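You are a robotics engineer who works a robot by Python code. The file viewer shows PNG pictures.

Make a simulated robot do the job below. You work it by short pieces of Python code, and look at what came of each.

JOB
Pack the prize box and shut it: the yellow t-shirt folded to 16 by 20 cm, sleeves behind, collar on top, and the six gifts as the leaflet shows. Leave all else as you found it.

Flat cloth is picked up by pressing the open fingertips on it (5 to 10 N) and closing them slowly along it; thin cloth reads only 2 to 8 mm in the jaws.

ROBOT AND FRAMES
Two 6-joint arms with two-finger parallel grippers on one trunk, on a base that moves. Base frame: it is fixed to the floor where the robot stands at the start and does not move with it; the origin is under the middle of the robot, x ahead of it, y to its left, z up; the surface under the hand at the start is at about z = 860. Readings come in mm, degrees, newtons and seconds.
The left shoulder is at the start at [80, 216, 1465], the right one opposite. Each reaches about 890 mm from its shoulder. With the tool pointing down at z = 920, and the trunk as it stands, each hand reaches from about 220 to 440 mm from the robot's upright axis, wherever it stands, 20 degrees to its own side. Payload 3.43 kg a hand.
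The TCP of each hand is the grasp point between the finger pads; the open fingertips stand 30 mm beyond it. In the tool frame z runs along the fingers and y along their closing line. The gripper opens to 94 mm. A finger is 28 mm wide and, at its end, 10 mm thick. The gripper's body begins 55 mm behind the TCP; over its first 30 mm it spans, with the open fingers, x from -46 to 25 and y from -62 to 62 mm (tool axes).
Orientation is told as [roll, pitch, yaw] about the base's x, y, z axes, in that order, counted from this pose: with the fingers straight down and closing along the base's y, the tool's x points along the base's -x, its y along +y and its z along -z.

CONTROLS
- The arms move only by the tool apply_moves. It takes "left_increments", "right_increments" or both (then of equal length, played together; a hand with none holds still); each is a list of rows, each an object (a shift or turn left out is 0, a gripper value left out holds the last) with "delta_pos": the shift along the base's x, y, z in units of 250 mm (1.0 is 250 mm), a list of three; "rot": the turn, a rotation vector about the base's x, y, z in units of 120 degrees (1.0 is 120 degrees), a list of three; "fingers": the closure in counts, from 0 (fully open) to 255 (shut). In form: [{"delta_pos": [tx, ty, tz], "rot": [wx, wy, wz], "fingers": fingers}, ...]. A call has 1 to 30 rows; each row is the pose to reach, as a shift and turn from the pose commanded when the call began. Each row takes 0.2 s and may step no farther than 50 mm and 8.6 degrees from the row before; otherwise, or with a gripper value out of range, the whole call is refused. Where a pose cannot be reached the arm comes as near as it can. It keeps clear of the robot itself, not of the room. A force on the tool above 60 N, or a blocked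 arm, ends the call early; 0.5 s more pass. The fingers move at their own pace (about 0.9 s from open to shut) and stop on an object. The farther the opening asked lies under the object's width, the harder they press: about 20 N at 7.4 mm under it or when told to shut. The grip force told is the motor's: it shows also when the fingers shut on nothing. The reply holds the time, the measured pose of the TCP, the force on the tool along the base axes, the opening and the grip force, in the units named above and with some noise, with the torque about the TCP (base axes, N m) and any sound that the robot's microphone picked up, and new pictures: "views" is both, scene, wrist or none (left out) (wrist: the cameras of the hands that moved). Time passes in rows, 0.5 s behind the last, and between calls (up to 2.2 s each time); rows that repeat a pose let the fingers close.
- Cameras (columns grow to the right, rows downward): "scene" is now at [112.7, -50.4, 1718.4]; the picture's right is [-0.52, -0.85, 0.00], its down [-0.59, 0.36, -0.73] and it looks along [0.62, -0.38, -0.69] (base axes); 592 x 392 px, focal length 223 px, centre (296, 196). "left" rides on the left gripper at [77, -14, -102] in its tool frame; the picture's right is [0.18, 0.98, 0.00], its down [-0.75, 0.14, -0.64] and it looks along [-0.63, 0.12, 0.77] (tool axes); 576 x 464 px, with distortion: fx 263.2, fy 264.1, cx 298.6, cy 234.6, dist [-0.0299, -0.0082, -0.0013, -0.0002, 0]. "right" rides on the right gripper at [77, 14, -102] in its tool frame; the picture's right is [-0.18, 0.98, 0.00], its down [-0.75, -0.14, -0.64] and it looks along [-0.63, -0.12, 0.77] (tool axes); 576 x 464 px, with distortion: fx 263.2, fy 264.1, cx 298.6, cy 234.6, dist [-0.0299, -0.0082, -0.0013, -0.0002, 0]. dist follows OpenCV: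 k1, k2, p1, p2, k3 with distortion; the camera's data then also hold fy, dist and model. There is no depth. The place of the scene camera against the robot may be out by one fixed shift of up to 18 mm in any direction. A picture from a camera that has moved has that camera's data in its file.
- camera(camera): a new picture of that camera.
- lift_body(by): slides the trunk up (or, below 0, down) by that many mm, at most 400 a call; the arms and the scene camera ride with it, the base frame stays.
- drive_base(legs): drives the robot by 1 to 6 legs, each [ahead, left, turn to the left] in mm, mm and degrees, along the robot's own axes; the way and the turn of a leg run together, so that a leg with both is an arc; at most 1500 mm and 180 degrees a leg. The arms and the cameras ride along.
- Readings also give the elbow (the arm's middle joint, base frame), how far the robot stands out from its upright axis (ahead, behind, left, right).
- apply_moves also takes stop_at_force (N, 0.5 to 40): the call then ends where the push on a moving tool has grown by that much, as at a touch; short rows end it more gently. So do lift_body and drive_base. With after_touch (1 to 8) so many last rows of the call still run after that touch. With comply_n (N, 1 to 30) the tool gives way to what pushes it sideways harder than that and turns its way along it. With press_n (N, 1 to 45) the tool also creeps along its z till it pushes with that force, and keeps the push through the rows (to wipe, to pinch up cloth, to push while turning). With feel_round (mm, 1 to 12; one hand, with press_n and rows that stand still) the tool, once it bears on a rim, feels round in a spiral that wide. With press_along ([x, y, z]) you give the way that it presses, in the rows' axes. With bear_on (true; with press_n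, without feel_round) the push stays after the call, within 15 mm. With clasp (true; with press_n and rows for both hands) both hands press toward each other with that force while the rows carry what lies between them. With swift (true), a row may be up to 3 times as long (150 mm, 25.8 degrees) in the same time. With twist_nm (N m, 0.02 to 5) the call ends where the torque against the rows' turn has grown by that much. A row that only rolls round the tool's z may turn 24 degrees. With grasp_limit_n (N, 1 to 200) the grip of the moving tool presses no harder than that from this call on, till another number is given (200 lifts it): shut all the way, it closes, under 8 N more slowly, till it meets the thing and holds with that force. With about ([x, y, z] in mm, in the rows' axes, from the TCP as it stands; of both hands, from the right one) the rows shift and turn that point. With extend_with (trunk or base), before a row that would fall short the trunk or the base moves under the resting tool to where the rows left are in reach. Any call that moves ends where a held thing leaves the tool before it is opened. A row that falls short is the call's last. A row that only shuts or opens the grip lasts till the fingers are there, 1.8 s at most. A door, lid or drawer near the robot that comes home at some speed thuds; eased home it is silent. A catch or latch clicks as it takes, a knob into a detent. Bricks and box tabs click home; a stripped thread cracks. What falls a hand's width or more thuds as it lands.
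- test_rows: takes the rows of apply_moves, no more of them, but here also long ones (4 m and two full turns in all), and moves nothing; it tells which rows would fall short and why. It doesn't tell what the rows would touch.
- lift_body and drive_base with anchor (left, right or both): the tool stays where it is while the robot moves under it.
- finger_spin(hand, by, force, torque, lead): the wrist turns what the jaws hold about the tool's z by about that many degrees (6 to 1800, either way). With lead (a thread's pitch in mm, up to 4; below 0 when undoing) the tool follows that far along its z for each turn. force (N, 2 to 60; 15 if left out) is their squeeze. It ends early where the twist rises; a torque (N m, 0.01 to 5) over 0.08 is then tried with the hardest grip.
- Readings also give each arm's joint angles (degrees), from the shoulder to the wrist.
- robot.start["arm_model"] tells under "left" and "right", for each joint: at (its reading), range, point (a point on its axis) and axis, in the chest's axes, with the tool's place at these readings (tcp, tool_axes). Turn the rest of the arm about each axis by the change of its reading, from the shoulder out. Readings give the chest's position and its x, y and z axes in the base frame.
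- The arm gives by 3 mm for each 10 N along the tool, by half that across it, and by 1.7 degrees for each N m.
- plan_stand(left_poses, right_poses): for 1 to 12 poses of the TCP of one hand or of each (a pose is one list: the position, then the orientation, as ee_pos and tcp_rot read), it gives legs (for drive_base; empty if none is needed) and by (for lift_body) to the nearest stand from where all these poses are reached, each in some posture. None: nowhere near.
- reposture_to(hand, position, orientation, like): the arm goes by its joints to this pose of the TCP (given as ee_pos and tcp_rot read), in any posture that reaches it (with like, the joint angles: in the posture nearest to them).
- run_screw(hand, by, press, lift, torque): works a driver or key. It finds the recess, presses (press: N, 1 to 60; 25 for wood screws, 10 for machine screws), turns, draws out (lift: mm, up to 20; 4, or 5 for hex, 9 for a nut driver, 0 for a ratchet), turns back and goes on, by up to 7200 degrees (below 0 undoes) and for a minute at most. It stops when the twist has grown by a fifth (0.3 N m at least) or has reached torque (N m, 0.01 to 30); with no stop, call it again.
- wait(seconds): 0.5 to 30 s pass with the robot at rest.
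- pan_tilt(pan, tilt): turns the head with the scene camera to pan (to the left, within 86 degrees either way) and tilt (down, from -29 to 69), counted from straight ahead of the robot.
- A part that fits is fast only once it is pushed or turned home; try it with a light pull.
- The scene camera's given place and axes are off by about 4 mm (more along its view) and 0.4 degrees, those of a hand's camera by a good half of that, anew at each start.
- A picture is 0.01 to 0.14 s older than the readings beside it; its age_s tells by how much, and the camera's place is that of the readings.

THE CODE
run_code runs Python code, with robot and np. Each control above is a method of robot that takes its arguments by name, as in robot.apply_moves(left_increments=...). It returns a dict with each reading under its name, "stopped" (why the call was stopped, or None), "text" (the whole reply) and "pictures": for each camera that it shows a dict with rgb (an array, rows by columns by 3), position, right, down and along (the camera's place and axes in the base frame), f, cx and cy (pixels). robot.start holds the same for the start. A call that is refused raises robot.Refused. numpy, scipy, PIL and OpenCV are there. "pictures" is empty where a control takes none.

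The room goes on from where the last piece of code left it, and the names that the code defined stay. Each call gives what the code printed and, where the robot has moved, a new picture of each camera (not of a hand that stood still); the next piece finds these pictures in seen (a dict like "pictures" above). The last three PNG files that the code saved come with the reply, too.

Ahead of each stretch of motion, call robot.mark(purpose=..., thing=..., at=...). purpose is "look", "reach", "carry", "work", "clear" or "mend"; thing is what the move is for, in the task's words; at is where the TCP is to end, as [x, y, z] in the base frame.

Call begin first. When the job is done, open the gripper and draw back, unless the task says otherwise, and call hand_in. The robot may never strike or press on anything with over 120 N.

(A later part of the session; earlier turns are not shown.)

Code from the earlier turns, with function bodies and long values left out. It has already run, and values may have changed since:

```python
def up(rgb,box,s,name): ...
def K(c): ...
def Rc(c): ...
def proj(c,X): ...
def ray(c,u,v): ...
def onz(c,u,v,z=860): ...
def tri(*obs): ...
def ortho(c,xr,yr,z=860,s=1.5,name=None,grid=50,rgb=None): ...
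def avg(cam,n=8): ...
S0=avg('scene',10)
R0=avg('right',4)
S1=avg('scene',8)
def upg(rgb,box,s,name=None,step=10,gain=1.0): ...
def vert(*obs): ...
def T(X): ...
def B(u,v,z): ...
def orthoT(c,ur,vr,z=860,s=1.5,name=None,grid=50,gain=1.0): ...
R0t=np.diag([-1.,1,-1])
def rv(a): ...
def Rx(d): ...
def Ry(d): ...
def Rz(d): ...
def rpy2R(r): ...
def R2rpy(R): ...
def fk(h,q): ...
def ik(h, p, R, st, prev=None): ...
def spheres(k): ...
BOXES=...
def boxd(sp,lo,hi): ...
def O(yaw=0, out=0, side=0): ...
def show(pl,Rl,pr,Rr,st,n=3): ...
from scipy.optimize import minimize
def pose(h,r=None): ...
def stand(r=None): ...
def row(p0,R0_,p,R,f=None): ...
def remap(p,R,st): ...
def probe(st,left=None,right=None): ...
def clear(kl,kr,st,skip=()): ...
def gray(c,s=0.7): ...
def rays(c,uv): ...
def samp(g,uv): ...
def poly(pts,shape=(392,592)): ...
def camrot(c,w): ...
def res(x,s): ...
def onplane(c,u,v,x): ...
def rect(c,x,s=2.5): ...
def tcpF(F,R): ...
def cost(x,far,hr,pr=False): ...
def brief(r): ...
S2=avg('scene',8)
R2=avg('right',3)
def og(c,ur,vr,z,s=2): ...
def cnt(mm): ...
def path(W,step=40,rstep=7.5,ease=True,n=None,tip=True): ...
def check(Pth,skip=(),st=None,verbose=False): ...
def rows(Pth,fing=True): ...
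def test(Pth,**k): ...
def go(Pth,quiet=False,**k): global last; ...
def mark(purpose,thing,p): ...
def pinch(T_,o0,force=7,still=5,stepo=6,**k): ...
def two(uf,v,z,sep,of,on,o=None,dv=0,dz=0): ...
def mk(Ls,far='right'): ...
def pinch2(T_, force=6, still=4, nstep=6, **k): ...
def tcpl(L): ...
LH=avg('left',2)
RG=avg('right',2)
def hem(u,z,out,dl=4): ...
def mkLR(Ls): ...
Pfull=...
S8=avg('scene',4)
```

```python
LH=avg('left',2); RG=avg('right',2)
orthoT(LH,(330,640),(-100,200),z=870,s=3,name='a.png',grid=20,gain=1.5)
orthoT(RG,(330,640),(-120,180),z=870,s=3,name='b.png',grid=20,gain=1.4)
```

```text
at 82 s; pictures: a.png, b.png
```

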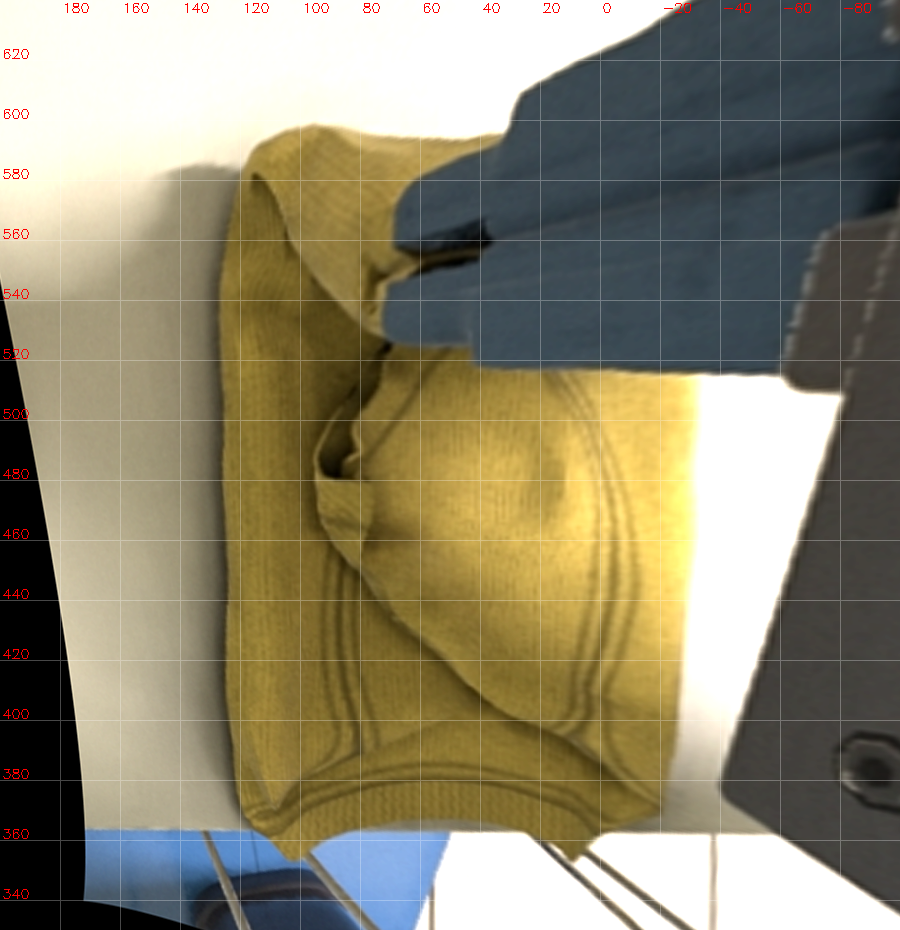

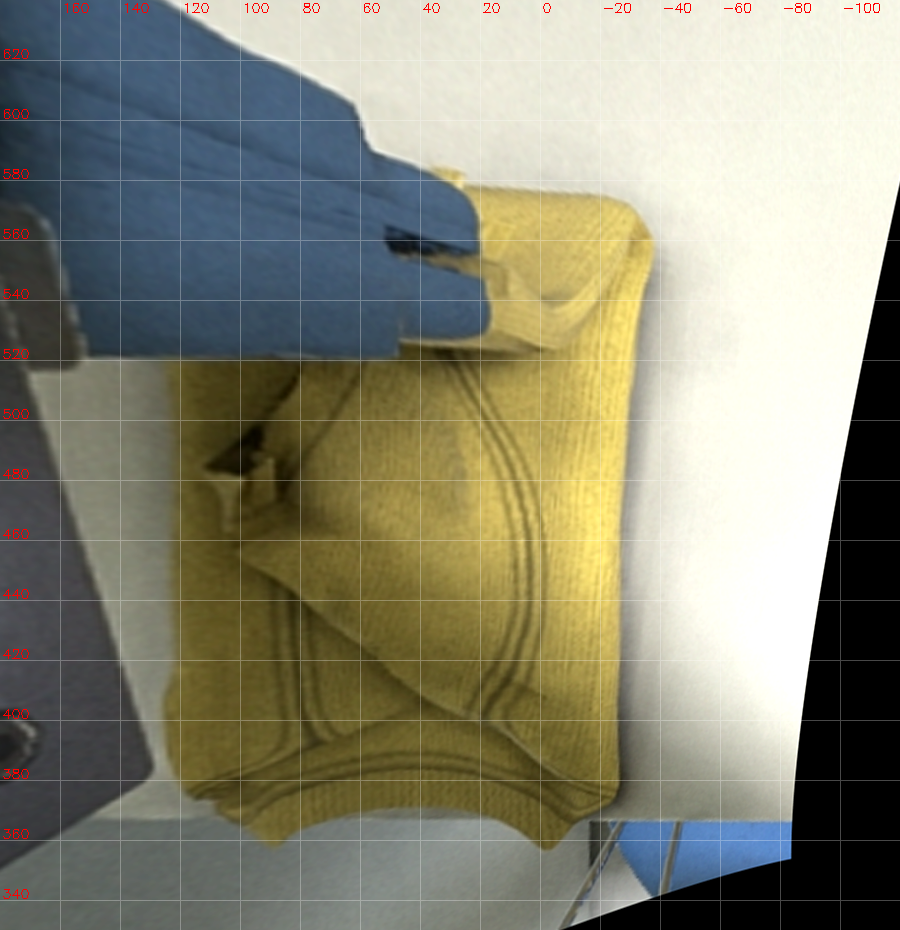

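```python
mark("work","yellow t-shirt",(405,107,917))
Pb=path(mkLR([hem(462,950,17,2),hem(428,915,17,2),hem(410,889,17,2)]),step=20,rstep=5); check(Pb); go(Pb)
LH=avg('left',2); RG=avg('right',2)
orthoT(LH,(300,620),(-100,200),z=872,s=3,name='a.png',grid=20,gain=1.5)
orthoT(RG,(300,620),(-120,180),z=872,s=3,name='b.png',grid=20,gain=1.4)
S8=avg('scene',4); orthoT(S8,(300,700),(-200,250),z=872,s=2.4,name='c.png',gain=1.3)
```

```text
rows 8 margins {'left': (np.float64(17.7), 0, [-21.0, -13.0, 0.0, 126.0, -3.0, -97.0, -79.0]), 'right': (np.float64(14.2), 0, [-42.0, -8.0, 0.0, 122.0, -11.0, -101.0, -42.0])} jump 3 [('arms', (42, 7)), ('r-chest', (43, 5)), ('l-wallL', (49, 0)), ('l-chest', (81, 4))]
t=84.2 stopped=None stand=[ 128.7  -65.3    9.5 1464.4]
 left: tcp [404.5 107.  917.4] tip [413.5 107.1 888.8] rpyT [ 17.4   0.  -89.9] F [1.4, 0.1, 1.3] open 4.0 grip 20.2 q [-26.6, -28.6, 0.0, 122.5, -5.2, -77.3, -72.1]
 right: tcp [402.  -26.3 916.7] tip [410.8 -24.8 888.1] rpyT [-17.2  -2.9  90.2] F [3.8, 1.0, 0.6] open 2.4 grip 20.4 q [-57.4, -16.9, 0.0, 114.5, -14.6, -88.0, -23.9]
 left joints allow a turn about the tool's z of: [100.0, -240.0]
 right joints allow a turn about the tool's z of: [190.0, -140.0]
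at 84 s; pictures: scene, right, left, a.png, b.png, c.png
```

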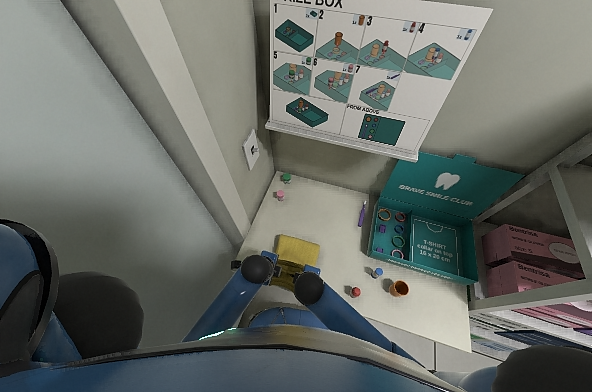

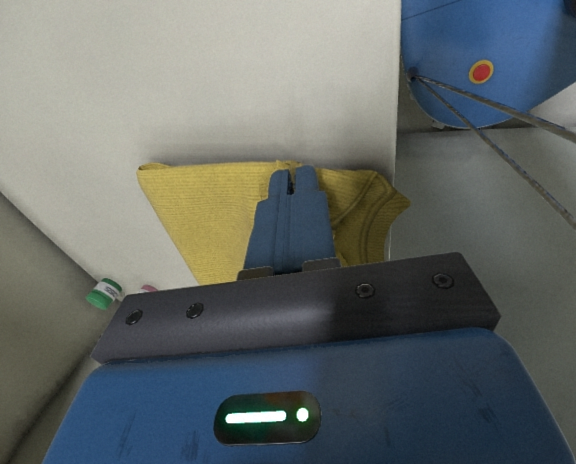

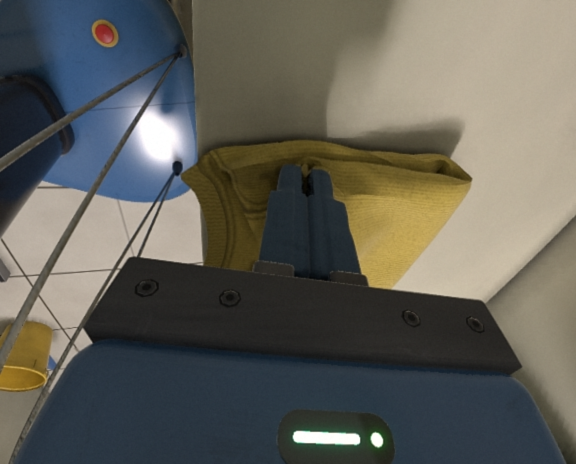

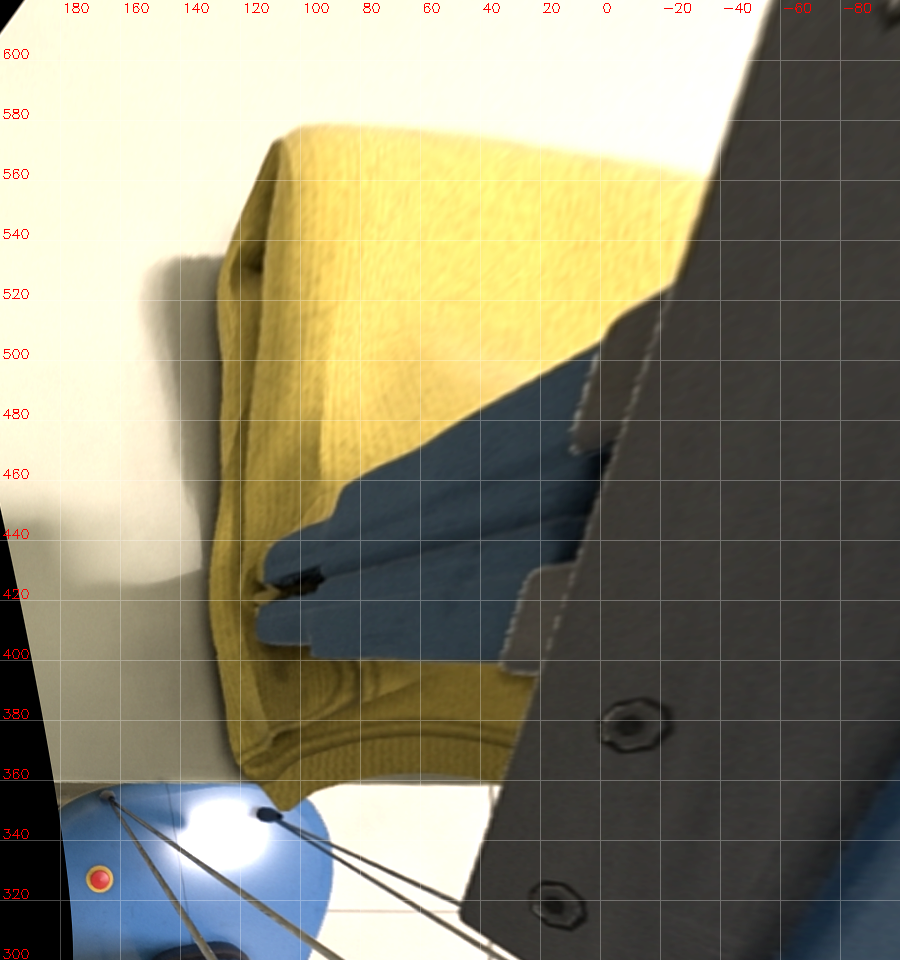

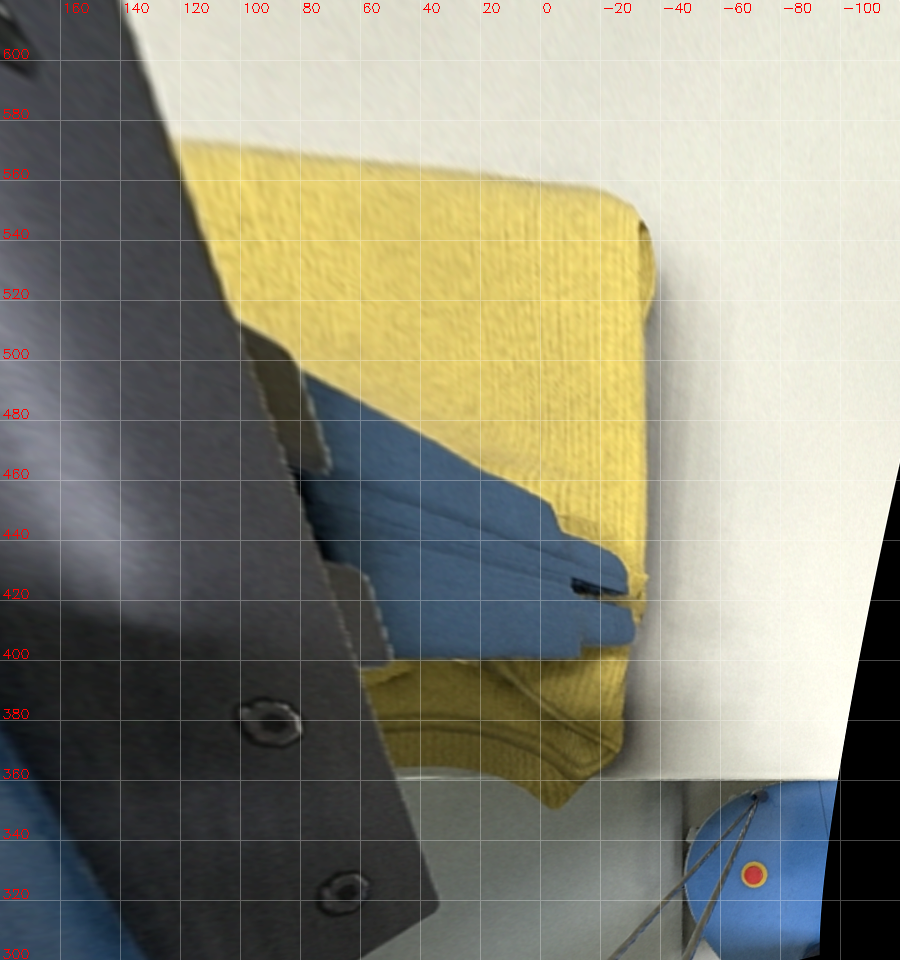

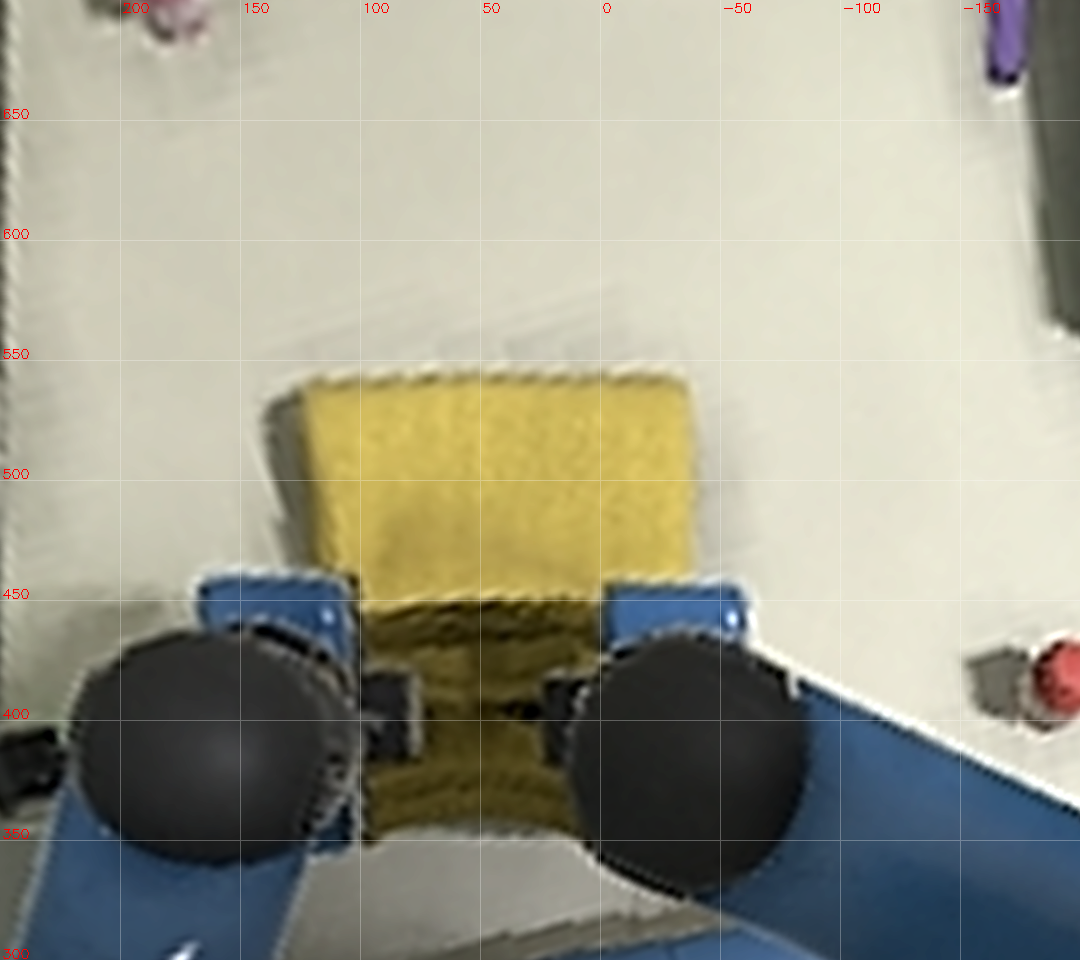

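```python
mark("clear","yellow t-shirt",(405,107,950))
Rl,Rr=O(-90,17,0),O(90,17,3)
seq=[(416,885,0),(418,884,0),(417,886,22),(416,888,24),(415,889,24),(412,900,26),(412,918,28)]
go({'left':tcpl([((u+2,107,z),Rl,o) for u,z,o in seq]),'right':tcpl([((u,-25,z),Rr,o) for u,z,o in seq])},quiet=True)
def fe(u,z,out,o=None,vc=43): return ((u,vc+59,z),O(-90,out,-3),o),((u,vc-59,z),O(90,out,3),o)
mark("reach","yellow t-shirt",(552,102,940))
Pb=path(mkLR([fe(470,932,5,40),fe(530,925,-8,48),fe(546,910,-12,48)]),step=32,rstep=7); check(Pb); go(Pb)
LH=avg('left',2); RG=avg('right',2)
orthoT(LH,(320,620),(-100,200),z=875,s=3,name='a.png',grid=20,gain=1.5)
orthoT(RG,(320,620),(-120,180),z=875,s=3,name='b.png',grid=20,gain=1.4)
S8=avg('scene',4); orthoT(S8,(300,700),(-200,250),z=875,s=2.4,name='c.png',gain=1.3)
```

```text
rows 7 margins {'left': (np.float64(2.0), 5, [-16.0, 9.0, 0.0, 93.0, 4.0, -113.0, -82.0]), 'right': (np.float64(5.4), 5, [-25.0, 10.0, 0.0, 93.0, 9.0, -110.0, -53.0])} jump 9 [('arms', (34, 6)), ('l-wallL', (38, 6)), ('r-chest', (47, 0)), ('l-chest', (79, 4))]
t=88.2 stopped=None stand=[ 128.2  -65.3    9.5 1464.4]
 left: tcp [552.  103.7 939.3] tip [545.7 102.1 910. ] rpyT [-12.1  -3.2 -90. ] F [-0.9, -0.7, 2.1] open 48.0 grip 0.0 q [-15.3, 11.1, 0.0, 89.8, 4.8, -112.6, -82.9]
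 right: tcp [551.5 -17.8 939.7] tip [545.2 -16.3 910.4] rpyT [12.2 -2.9 89.8] F [0.6, 1.0, 0.8] open 48.4 grip 0.0 q [-24.7, 11.2, 0.0, 89.7, 9.7, -109.2, -53.7]
 left joints allow a turn about the tool's z of: [90.0, -250.0]
 right joints allow a turn about the tool's z of: [220.0, -110.0]
at 88 s; pictures: scene, right, left, a.png, b.png, c.png
```

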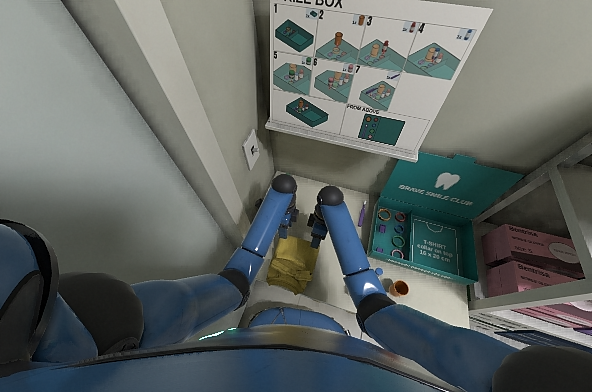

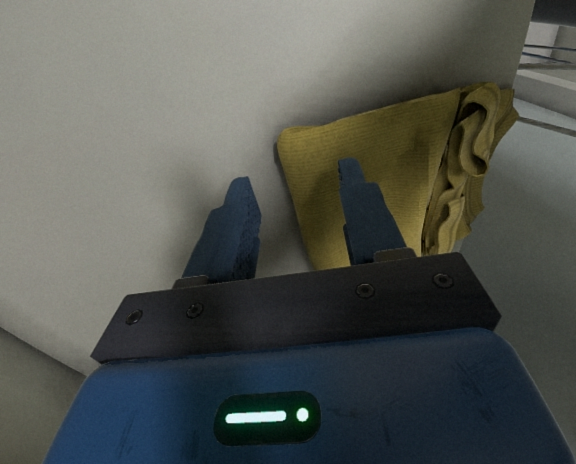

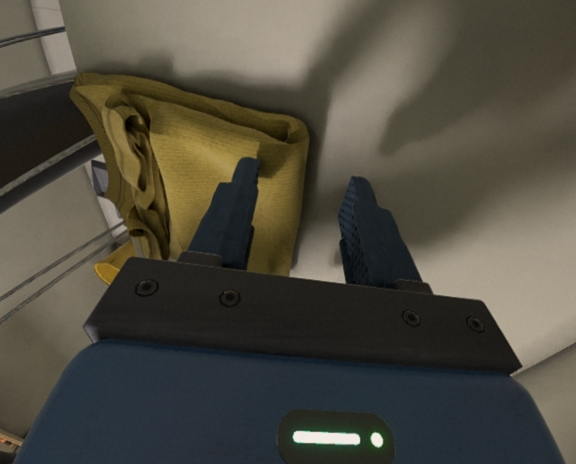

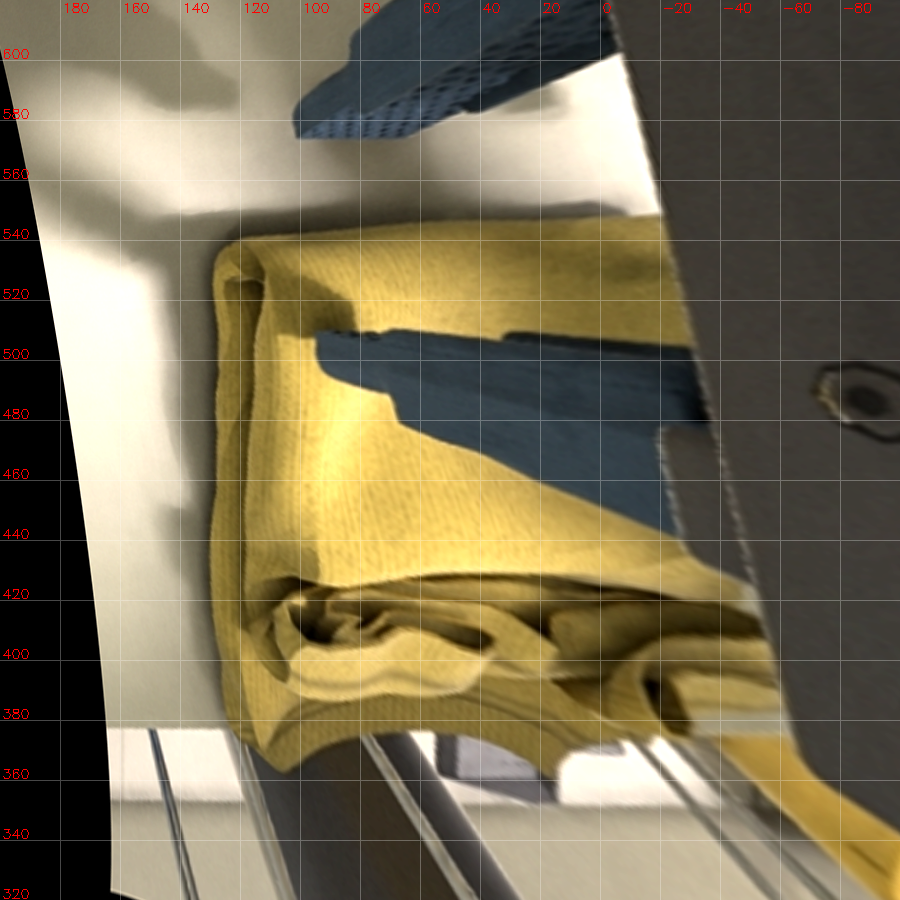

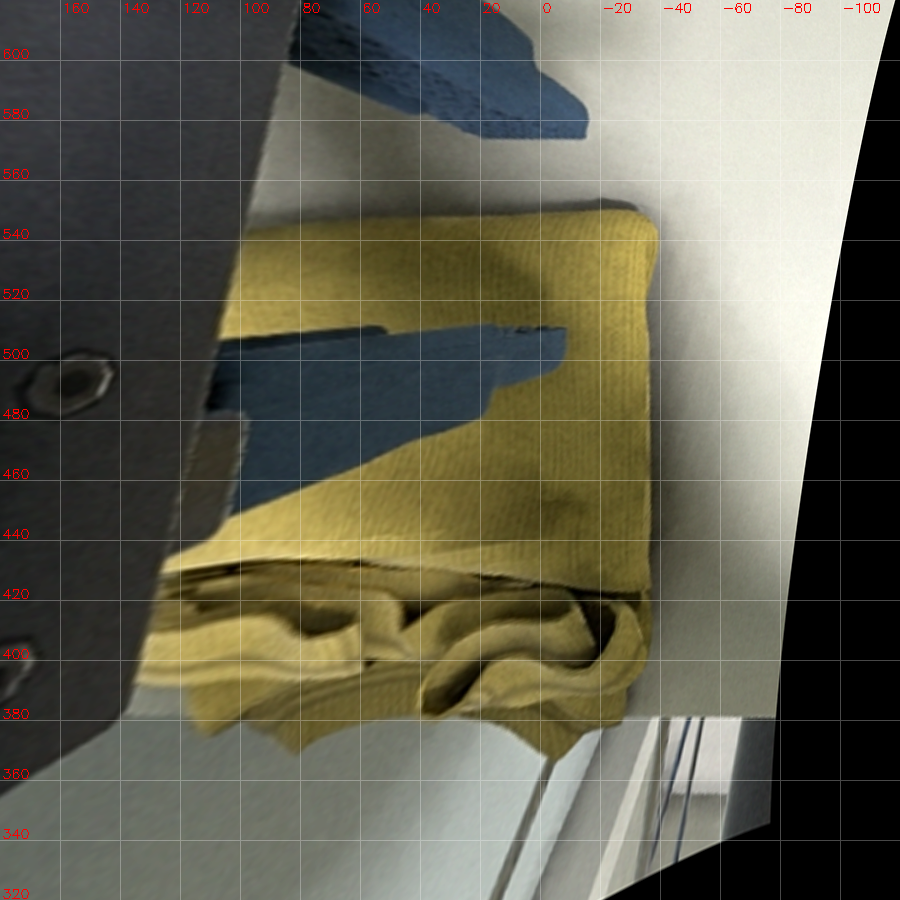

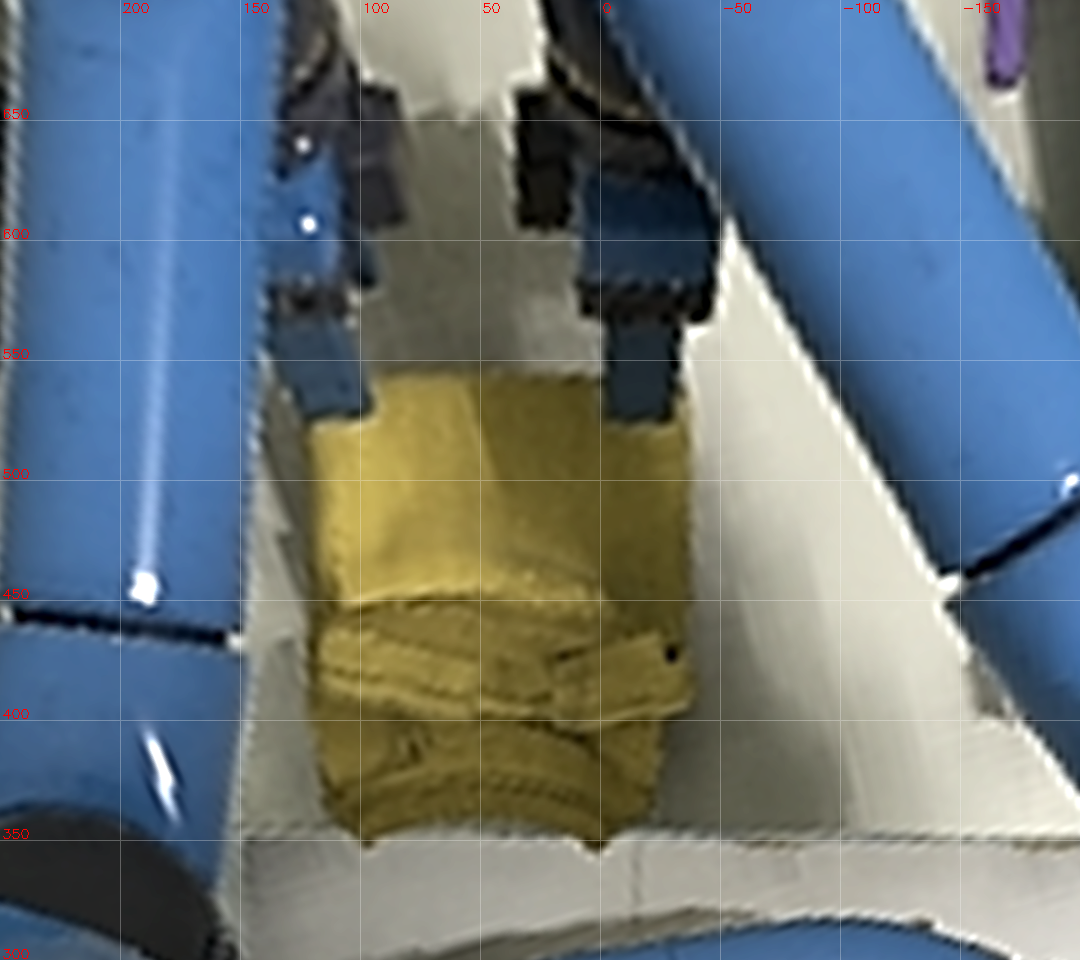

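```python
Rl,Rr=O(-90,-12,-3),O(90,-12,3)
go(path({'left':[((543,102,873),Rl,48)],'right':[((548,-16,873),Rr,48)]},step=15),quiet=True)
pinch2({'left':((543,102,871),Rl,48,(-19,0,3)),'right':((548,-16,871),Rr,48,(-19,0,3))},force=6,still=4,nstep=8)
LH=avg('left',2); RG=avg('right',2)
upg(LH['rgb'],(160,70,400,270),4,'a.png',20,1.6); upg(RG['rgb'],(220,70,460,270),4,'b.png',20,1.6)
```

```text
t=92.6 stopped=None stand=[ 128.2  -65.8    9.5 1464.4]
 left: tcp [529.8 102.4 899.9] tip [523.8 101.  870.5] rpyT [-11.6  -2.8 -90.2] F [2.1, -0.2, 5.1] open 8.4 grip 19.3 q [-16.0, 7.1, 0.0, 87.9, 4.3, -106.2, -82.8]
 right: tcp [533.7 -16.8 897.2] tip [527.6 -15.  867.9] rpyT [11.8 -3.4 89.9] F [3.0, 0.6, 4.9] open 7.6 grip 8.9 q [-26.2, 8.5, 0.0, 85.7, 9.8, -101.7, -53.5]
 left joints allow a turn about the tool's z of: [90.0, -250.0]
 right joints allow a turn about the tool's z of: [220.0, -110.0]
at 93 s; pictures: scene, right, left, a.png, b.png
```

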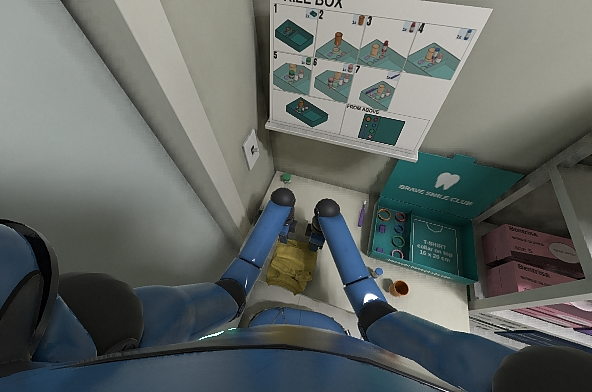

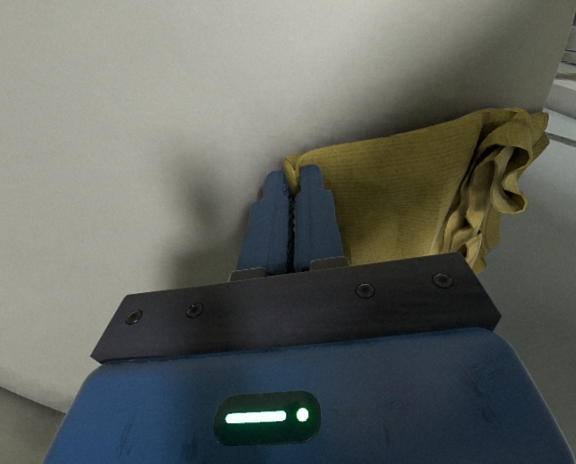

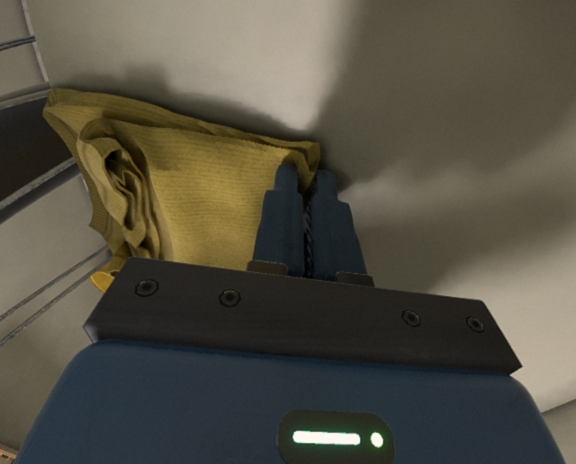

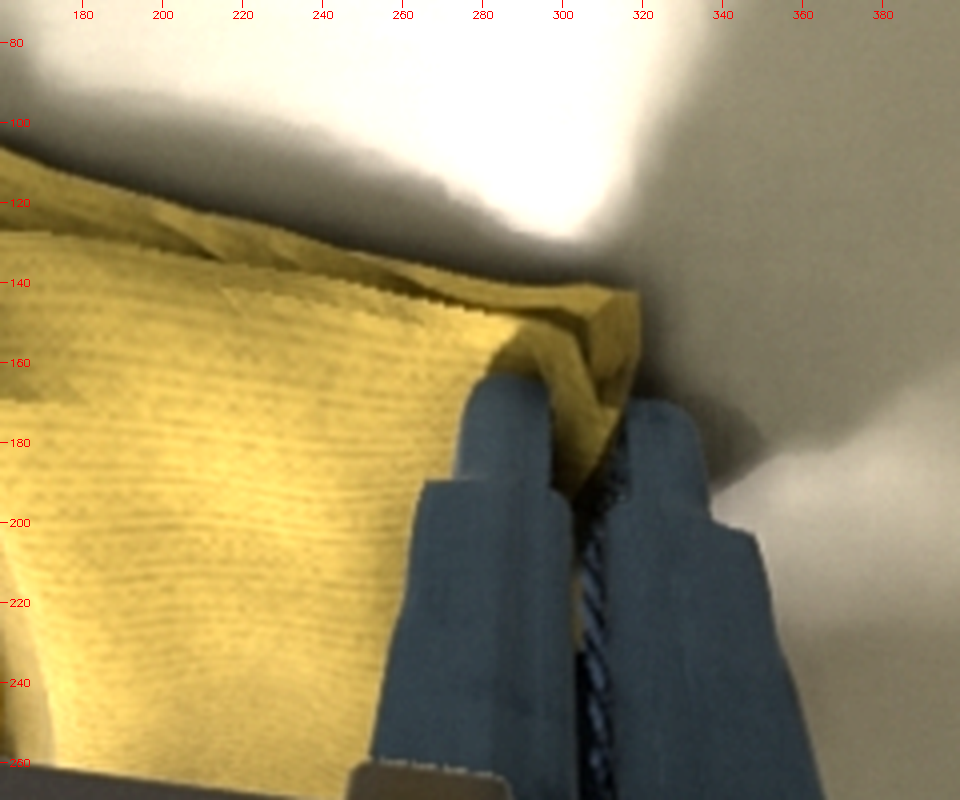

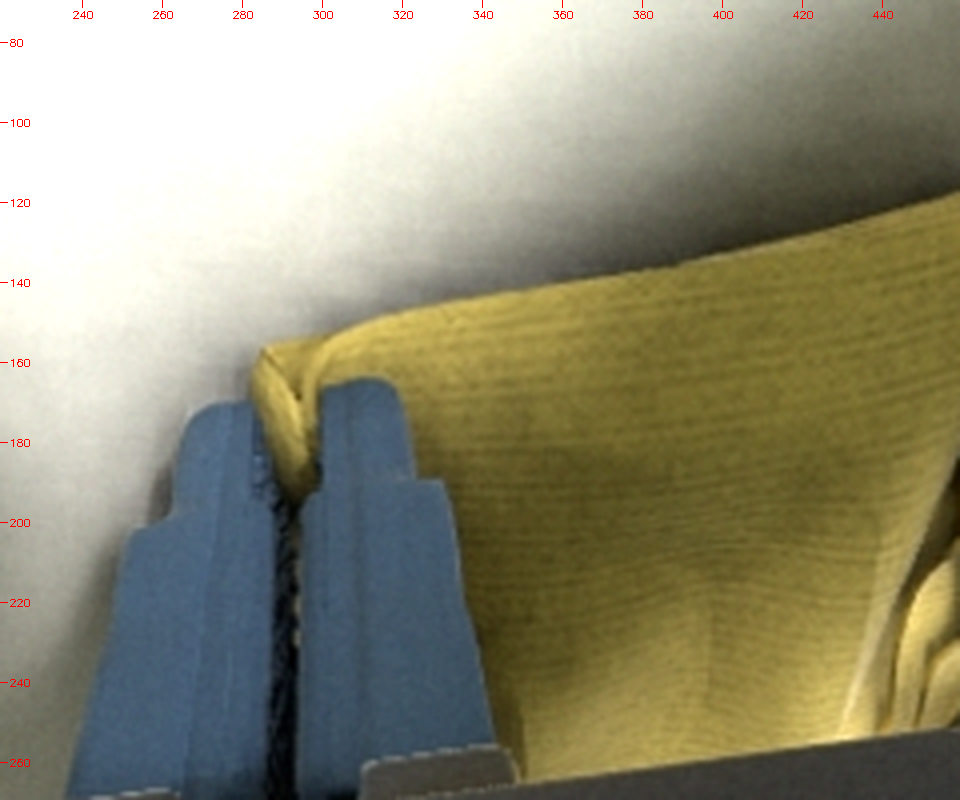

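```python
upg(S0['rgb'],(330,0,530,300),4,'a.png',20,1.3)
upg(S2['rgb'],(420,120,592,360),5,'b.png',20,1.4)
upg(R2['rgb'],(0,40,220,400),3,'c.png',20,1.5)
for c in (S0,S1,S2,R0,R2): print(T(np.array(c['position'])))
```

```text
[ 119.3  -31.7 1718.4]
[ 105.5   28.1 1696.1]
[ 230.1  -34.7 1696.4]
[ 324.8 -359.1 1100.3]
[ 450.7 -422.7 1101.5]
at 93 s; pictures: a.png, b.png, c.png
```

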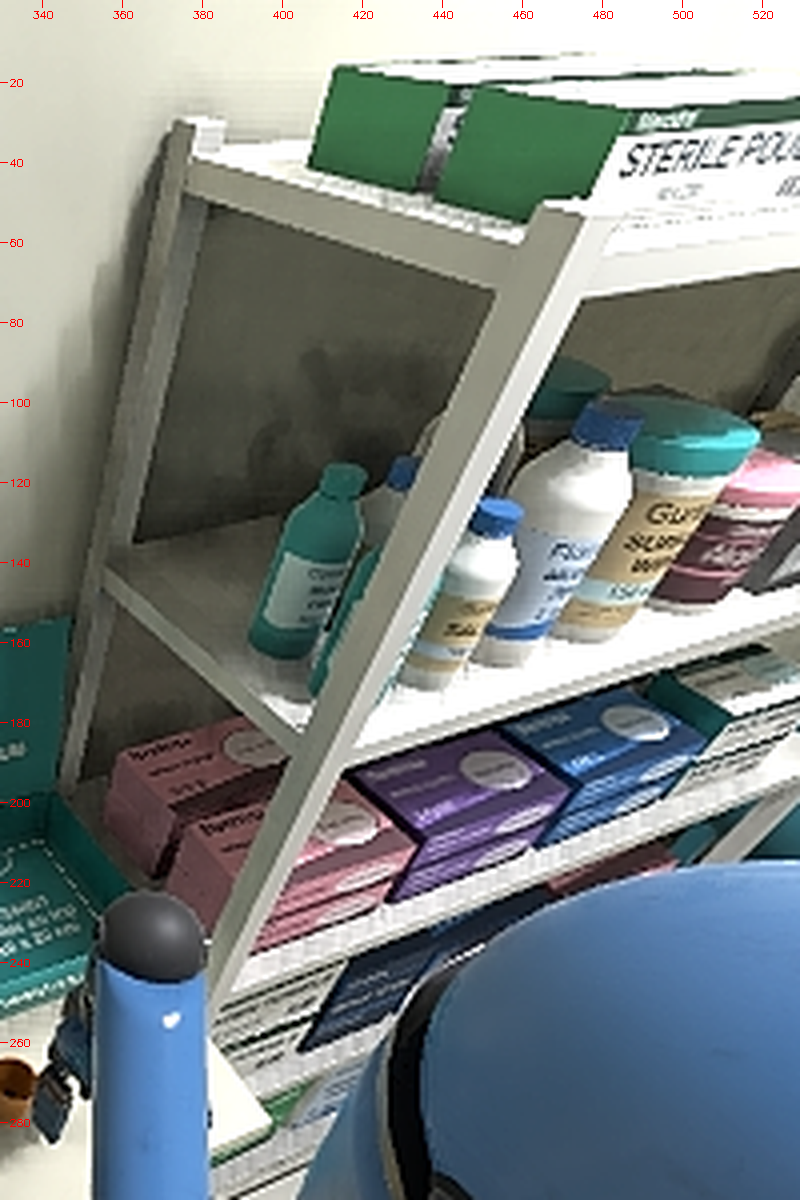

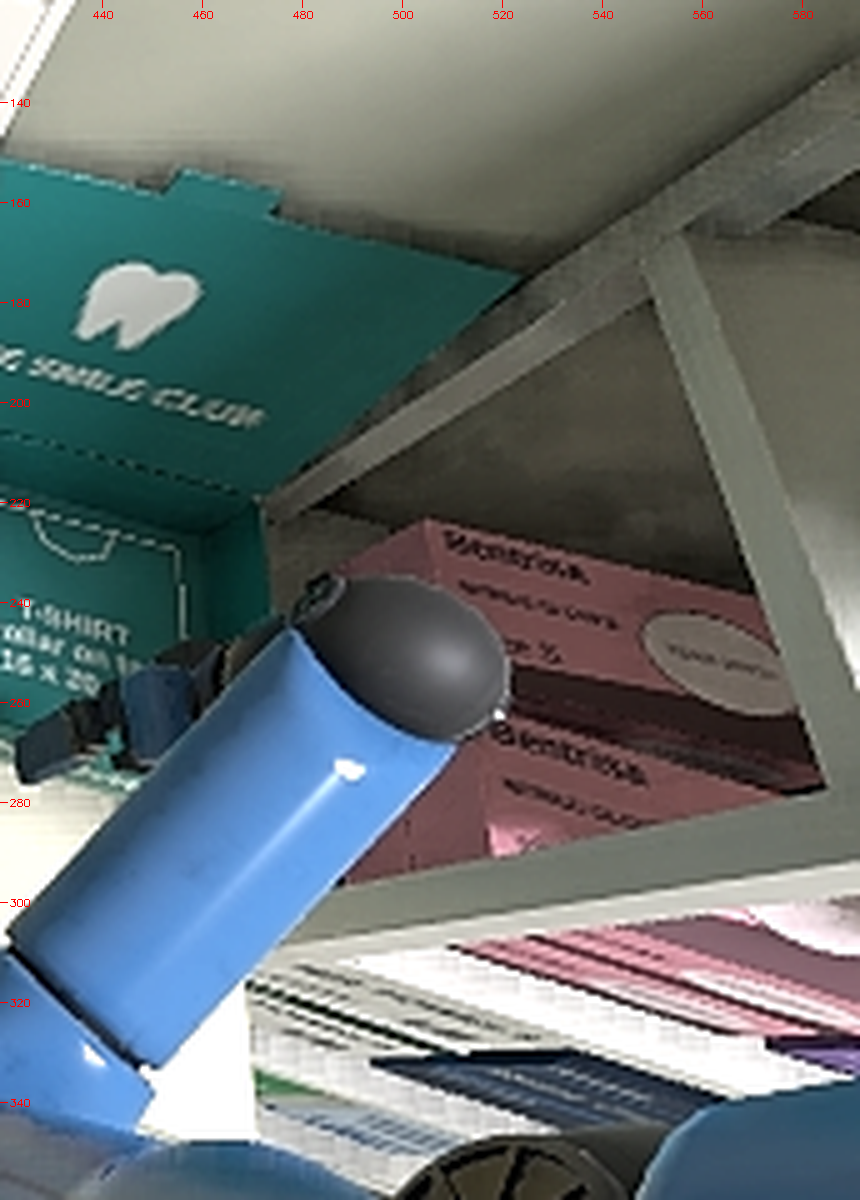

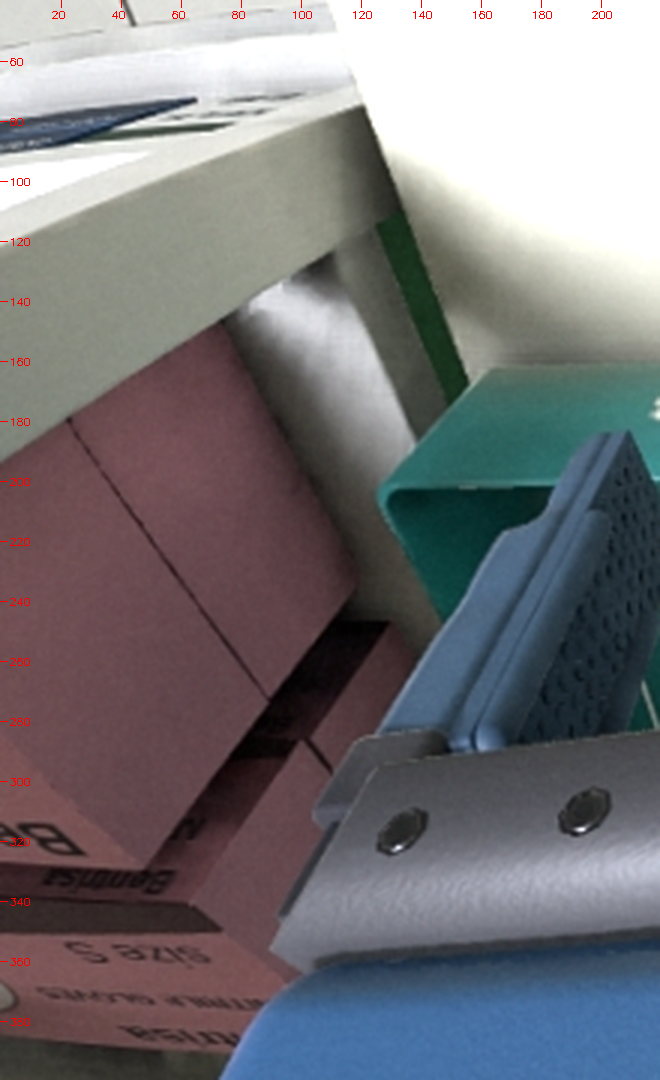

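```python
for nm,o in dict(post_front_edge=[(S0,474,51),(S2,591,291.5),(R2,0,122)],post_far_edge=[(S0,453,72),(S2,585,277),(R2,0,193)]).items():
    x,e=vert(*o); print(nm,e,T(x))
for nm,o in dict(board_top_back=[(S0,355.5,140),(S2,555.5,166.5)],board_bot_back=[(S0,355,146),(S2,547,172)],board_bot_front=[(S0,401,189.5),(S2,585,277)],
   pink_back_top=[(S0,360,187.5),(S2,504.5,223)],pink_front_top=[(S0,379,205),(S2,516,262.5),(R2,48,330)],lid_tr=[(S0,346.5,154),(S2,524,174)],
   tabL=[(S0,305.7,158.5),(S2,455.5,153.5)],tabR=[(S0,317.8,156.3),(S2,475.5,157.3)]).items():
    x,e=tri(*o); print(nm,e,T(x))
```

```text
post_front_edge [-1.7  2.9 -1.2] [ 484.6 -584. ]
post_far_edge [-0.7  1.8 -1.1] [ 517.6 -593.9]
board_top_back [array([-0.4,  0.7]), array([ 1.7, -0.5])] [ 755.6 -540.  1275.7]
board_bot_back [array([-0.2,  0.4]), array([ 0.8, -0.3])] [ 788.1 -570.5 1225.5]
board_bot_front [array([ 0.3, -0.5]), array([-1.4,  0.1])] [ 505.1 -571.9 1218.7]
pink_back_top [array([-0.4,  0.4]), array([ 1. , -0.1])] [ 768.7 -636.6  987. ]
pink_front_top [array([-1.4,  0.6]), array([-0.4, -1.7]), array([-14.4,  -2.7])] [ 623.4 -630.  1002.6]
lid_tr [array([ 0.1, -0.1]), array([-0.3,  0.1])] [ 817.5 -558.  1174.1]
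tabL [array([-0.4,  0.4]), array([ 0.9, -0.2])] [ 814.2 -355.8 1201.3]
tabR [array([-0.1,  0.2]), array([ 0.3, -0.1])] [ 844.6 -428.8 1176.2]
at 93 s; pictures: none, as the robot has not moved
```

```python
for k in ('shelf','lid'): BOXES.pop(k,None)
BOXES.update(post=[(482,-615,0),(520,-576,1700)],post2=[(800,-615,0),(840,-574,1700)],board=[(482,-1500,1215),(840,-574,1450)],pinkb=[(495,-1500,800),(790,-625,1005)],
             lid1=[(785,-558,860),(840,-218,1000)],lid2=[(793,-558,1000),(840,-218,1100)],lid3=[(803,-558,1100),(840,-218,1200)])
def ob(yaw,out,side): return Ry(-out)@Rx(side)@Rz(yaw)@R0t
def pk(u,z,out,sl,sr,vc): return ((u,vc+58.5,z),ob(-90,out,sl)),((u+3,vc-58.5,z),ob(90,out,sr))
KEY=[(720,1135,-400),(755,1112,-455),(765,1050,-455),(690,1015,-455),(640,975,-455),(607,926,-455)]
def cost(x,pr=False):
    st=(x[0]*5,x[1]*5,x[2],1464+x[3]*5); J=0
    J+=max(0,st[3]-1500)**2+max(0,st[0]-130)**2+0.2*(st[2]-9.5)**2*0.3+0.02*(st[3]-1464)**2
    for i,(u,z,vc) in enumerate(KEY):
        out,sl,sr=x[4+3*i:7+3*i]
        J+=0.02*(out-35)**2+0.3*((sl+3)**2+(sr-3)**2)
        if i==5: J+=2*(out-30)**2
        a,b=pk(u,z,out,sl,sr,vc); kl=ik('left',tcpF(*a),a[1],st); kr=ik('right',tcpF(*b),b[1],st)
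        c=clear(kl,kr,st)
        J+=sum(max(0,(22 if k=='arms' else 32)-v)**2 for k,v in c.items())+sum(5*max(0,10-k['mg'])**2 for k in (kl,kr))
        if pr: print(np.round([out,sl,sr]),end=' '); show(kl['p'],kl['R'],kr['p'],kr['R'],st,4)
    if pr: print('stand',np.round(st),J)
    return J
x0=np.array([25,-48,5,0]+[40,-10,-8]*6,float)
r=minimize(cost,x0,method='L-BFGS-B',options=dict(maxiter=80,eps=0.05)); cost(r.x,True)
```

```text
[39. -9. -9.] l [-46.  34.  88. -15. -85. -58.] mg 30 D 542| r [ 10.  11. 125.  -8. -97. -92.] mg 18 D 384| [('arms', 21), ('r-board', 30), ('l-ledge', 49), ('r-lid3', 81)]
[66. -4. -3.] l [-55.  33.  68. -50. -54. -34.] mg 39 D 605| r [  24.   -1.  117.   15.  -51. -106.] mg 30 D 420| [('arms', 23), ('r-board', 31), ('r-post', 37), ('r-lid2', 49)]
[55. -3. -2.] l [-53.  38.  55. -42. -54. -34.] mg 23 D 638| r [  23.    3.  108.   13.  -57. -106.] mg 39 D 460| [('arms', 24), ('r-lid2', 32), ('r-board', 32), ('l-lid2', 35)]
[41. -3. -2.] l [-55.  33.  66. -29. -69. -40.] mg 37 D 611| r [  24.   -2.  116.    9.  -73. -105.] mg 31 D 427| [('arms', 23), ('r-board', 32), ('r-post', 32), ('l-chest', 57)]
[21. -3. -2.] l [-54.  35.  62. -13. -80. -45.] mg 31 D 621| r [  23.    1.  113.    3.  -92. -104.] mg 23 D 440| [('arms', 23), ('r-board', 32), ('r-post', 32), ('l-chest', 67)]
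[ 30. -26. -27.] l [-50.  16.  77.   2. -54. -55.] mg 52 D 580| r [  7. -12. 110. -29. -70. -79.] mg 37 D 454| [('arms', 19), ('r-post', 26), ('l-chest', 32), ('r-chest', 85)]
stand [ 115. -207.    8. 1465.] 600.784828585586
at 93 s; pictures: none, as the robot has not moved
```

```python
Pb=path(mkLR([pk(520,905,-7,-3,3,43),pk(512,975,6,-3,2,40),pk(520,1060,22,-3,0,25),pk(550,1125,33,-3,-1,-15),pk(580,1140,36,-3,-1,-70)]),step=24,rstep=5)
test(Pb)
```

```text
rows 16 margins {'left': (np.float64(4.9), 3, [-17.0, -1.0, 0.0, 112.0, 3.0, -110.0, -81.0]), 'right': (np.float64(-0.3), 10, [-40.0, -0.0, 0.0, 137.0, -25.0, -115.0, -55.0])} jump 7 [('arms', (25, 11)), ('l-wallL', (38, 1)), ('l-chest', (53, 15)), ('r-chest', (63, 9))]
every row is in reach
at 93 s; pictures: scene
```

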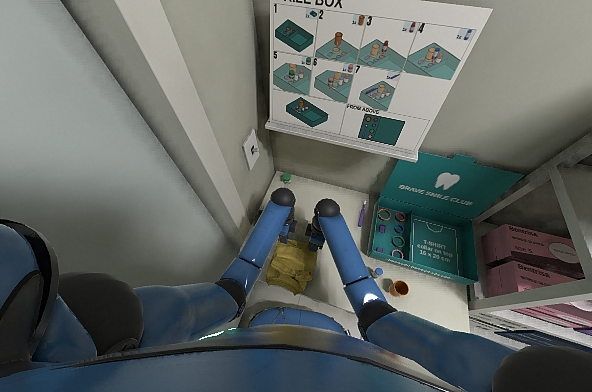

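```python
Pb=path(mkLR([pk(526,905,-5,-3,3,43),pk(535,975,10,-3,2,41),pk(560,1060,26,-3,0,30),pk(592,1125,36,-3,-1,-10),pk(610,1140,38,-3,-1,-70)]),step=24,rstep=5)
check(Pb)
mark("carry","yellow t-shirt",(592,-11,1163))
go(Pb)
S9=avg('scene',4); upg(S9['rgb'],(260,150,420,310),6,'a.png',20,1.3)
```

```text
rows 16 margins {'left': (np.float64(7.8), 1, [-17.0, 4.0, 0.0, 99.0, 4.0, -107.0, -82.0]), 'right': (np.float64(5.8), 10, [-37.0, 3.0, 0.0, 132.0, -25.0, -109.0, -58.0])} jump 7 [('arms', (25, 11)), ('l-wallL', (38, 1)), ('l-chest', (53, 15)), ('r-chest', (64, 9))]
t=96.5 stopped=None stand=[ 128.7  -65.2    9.5 1464.4]
 left: tcp [ 590.8   -9.6 1162.6] tip [ 609.2  -11.1 1138.9] rpyT [ 37.9  -2.1 -92.1] F [1.7, 2.6, -1.0] open 7.2 grip 17.6 q [-37.8, 9.0, 0.0, 129.2, -14.7, -102.3, -70.5]
 right: tcp [ 594.5 -128.4 1161.3] tip [ 612.8 -129.2 1137.5] rpyT [-37.6   1.3  89.3] F [2.2, 2.8, 0.3] open 6.8 grip 7.1 q [-22.8, 0.1, 0.0, 140.4, -21.1, -106.9, -70.0]
 left joints allow a turn about the tool's z of: [100.0, -150.0]
 right joints allow a turn about the tool's z of: [240.0, -100.0]
at 97 s; pictures: scene, right, left, a.png
```

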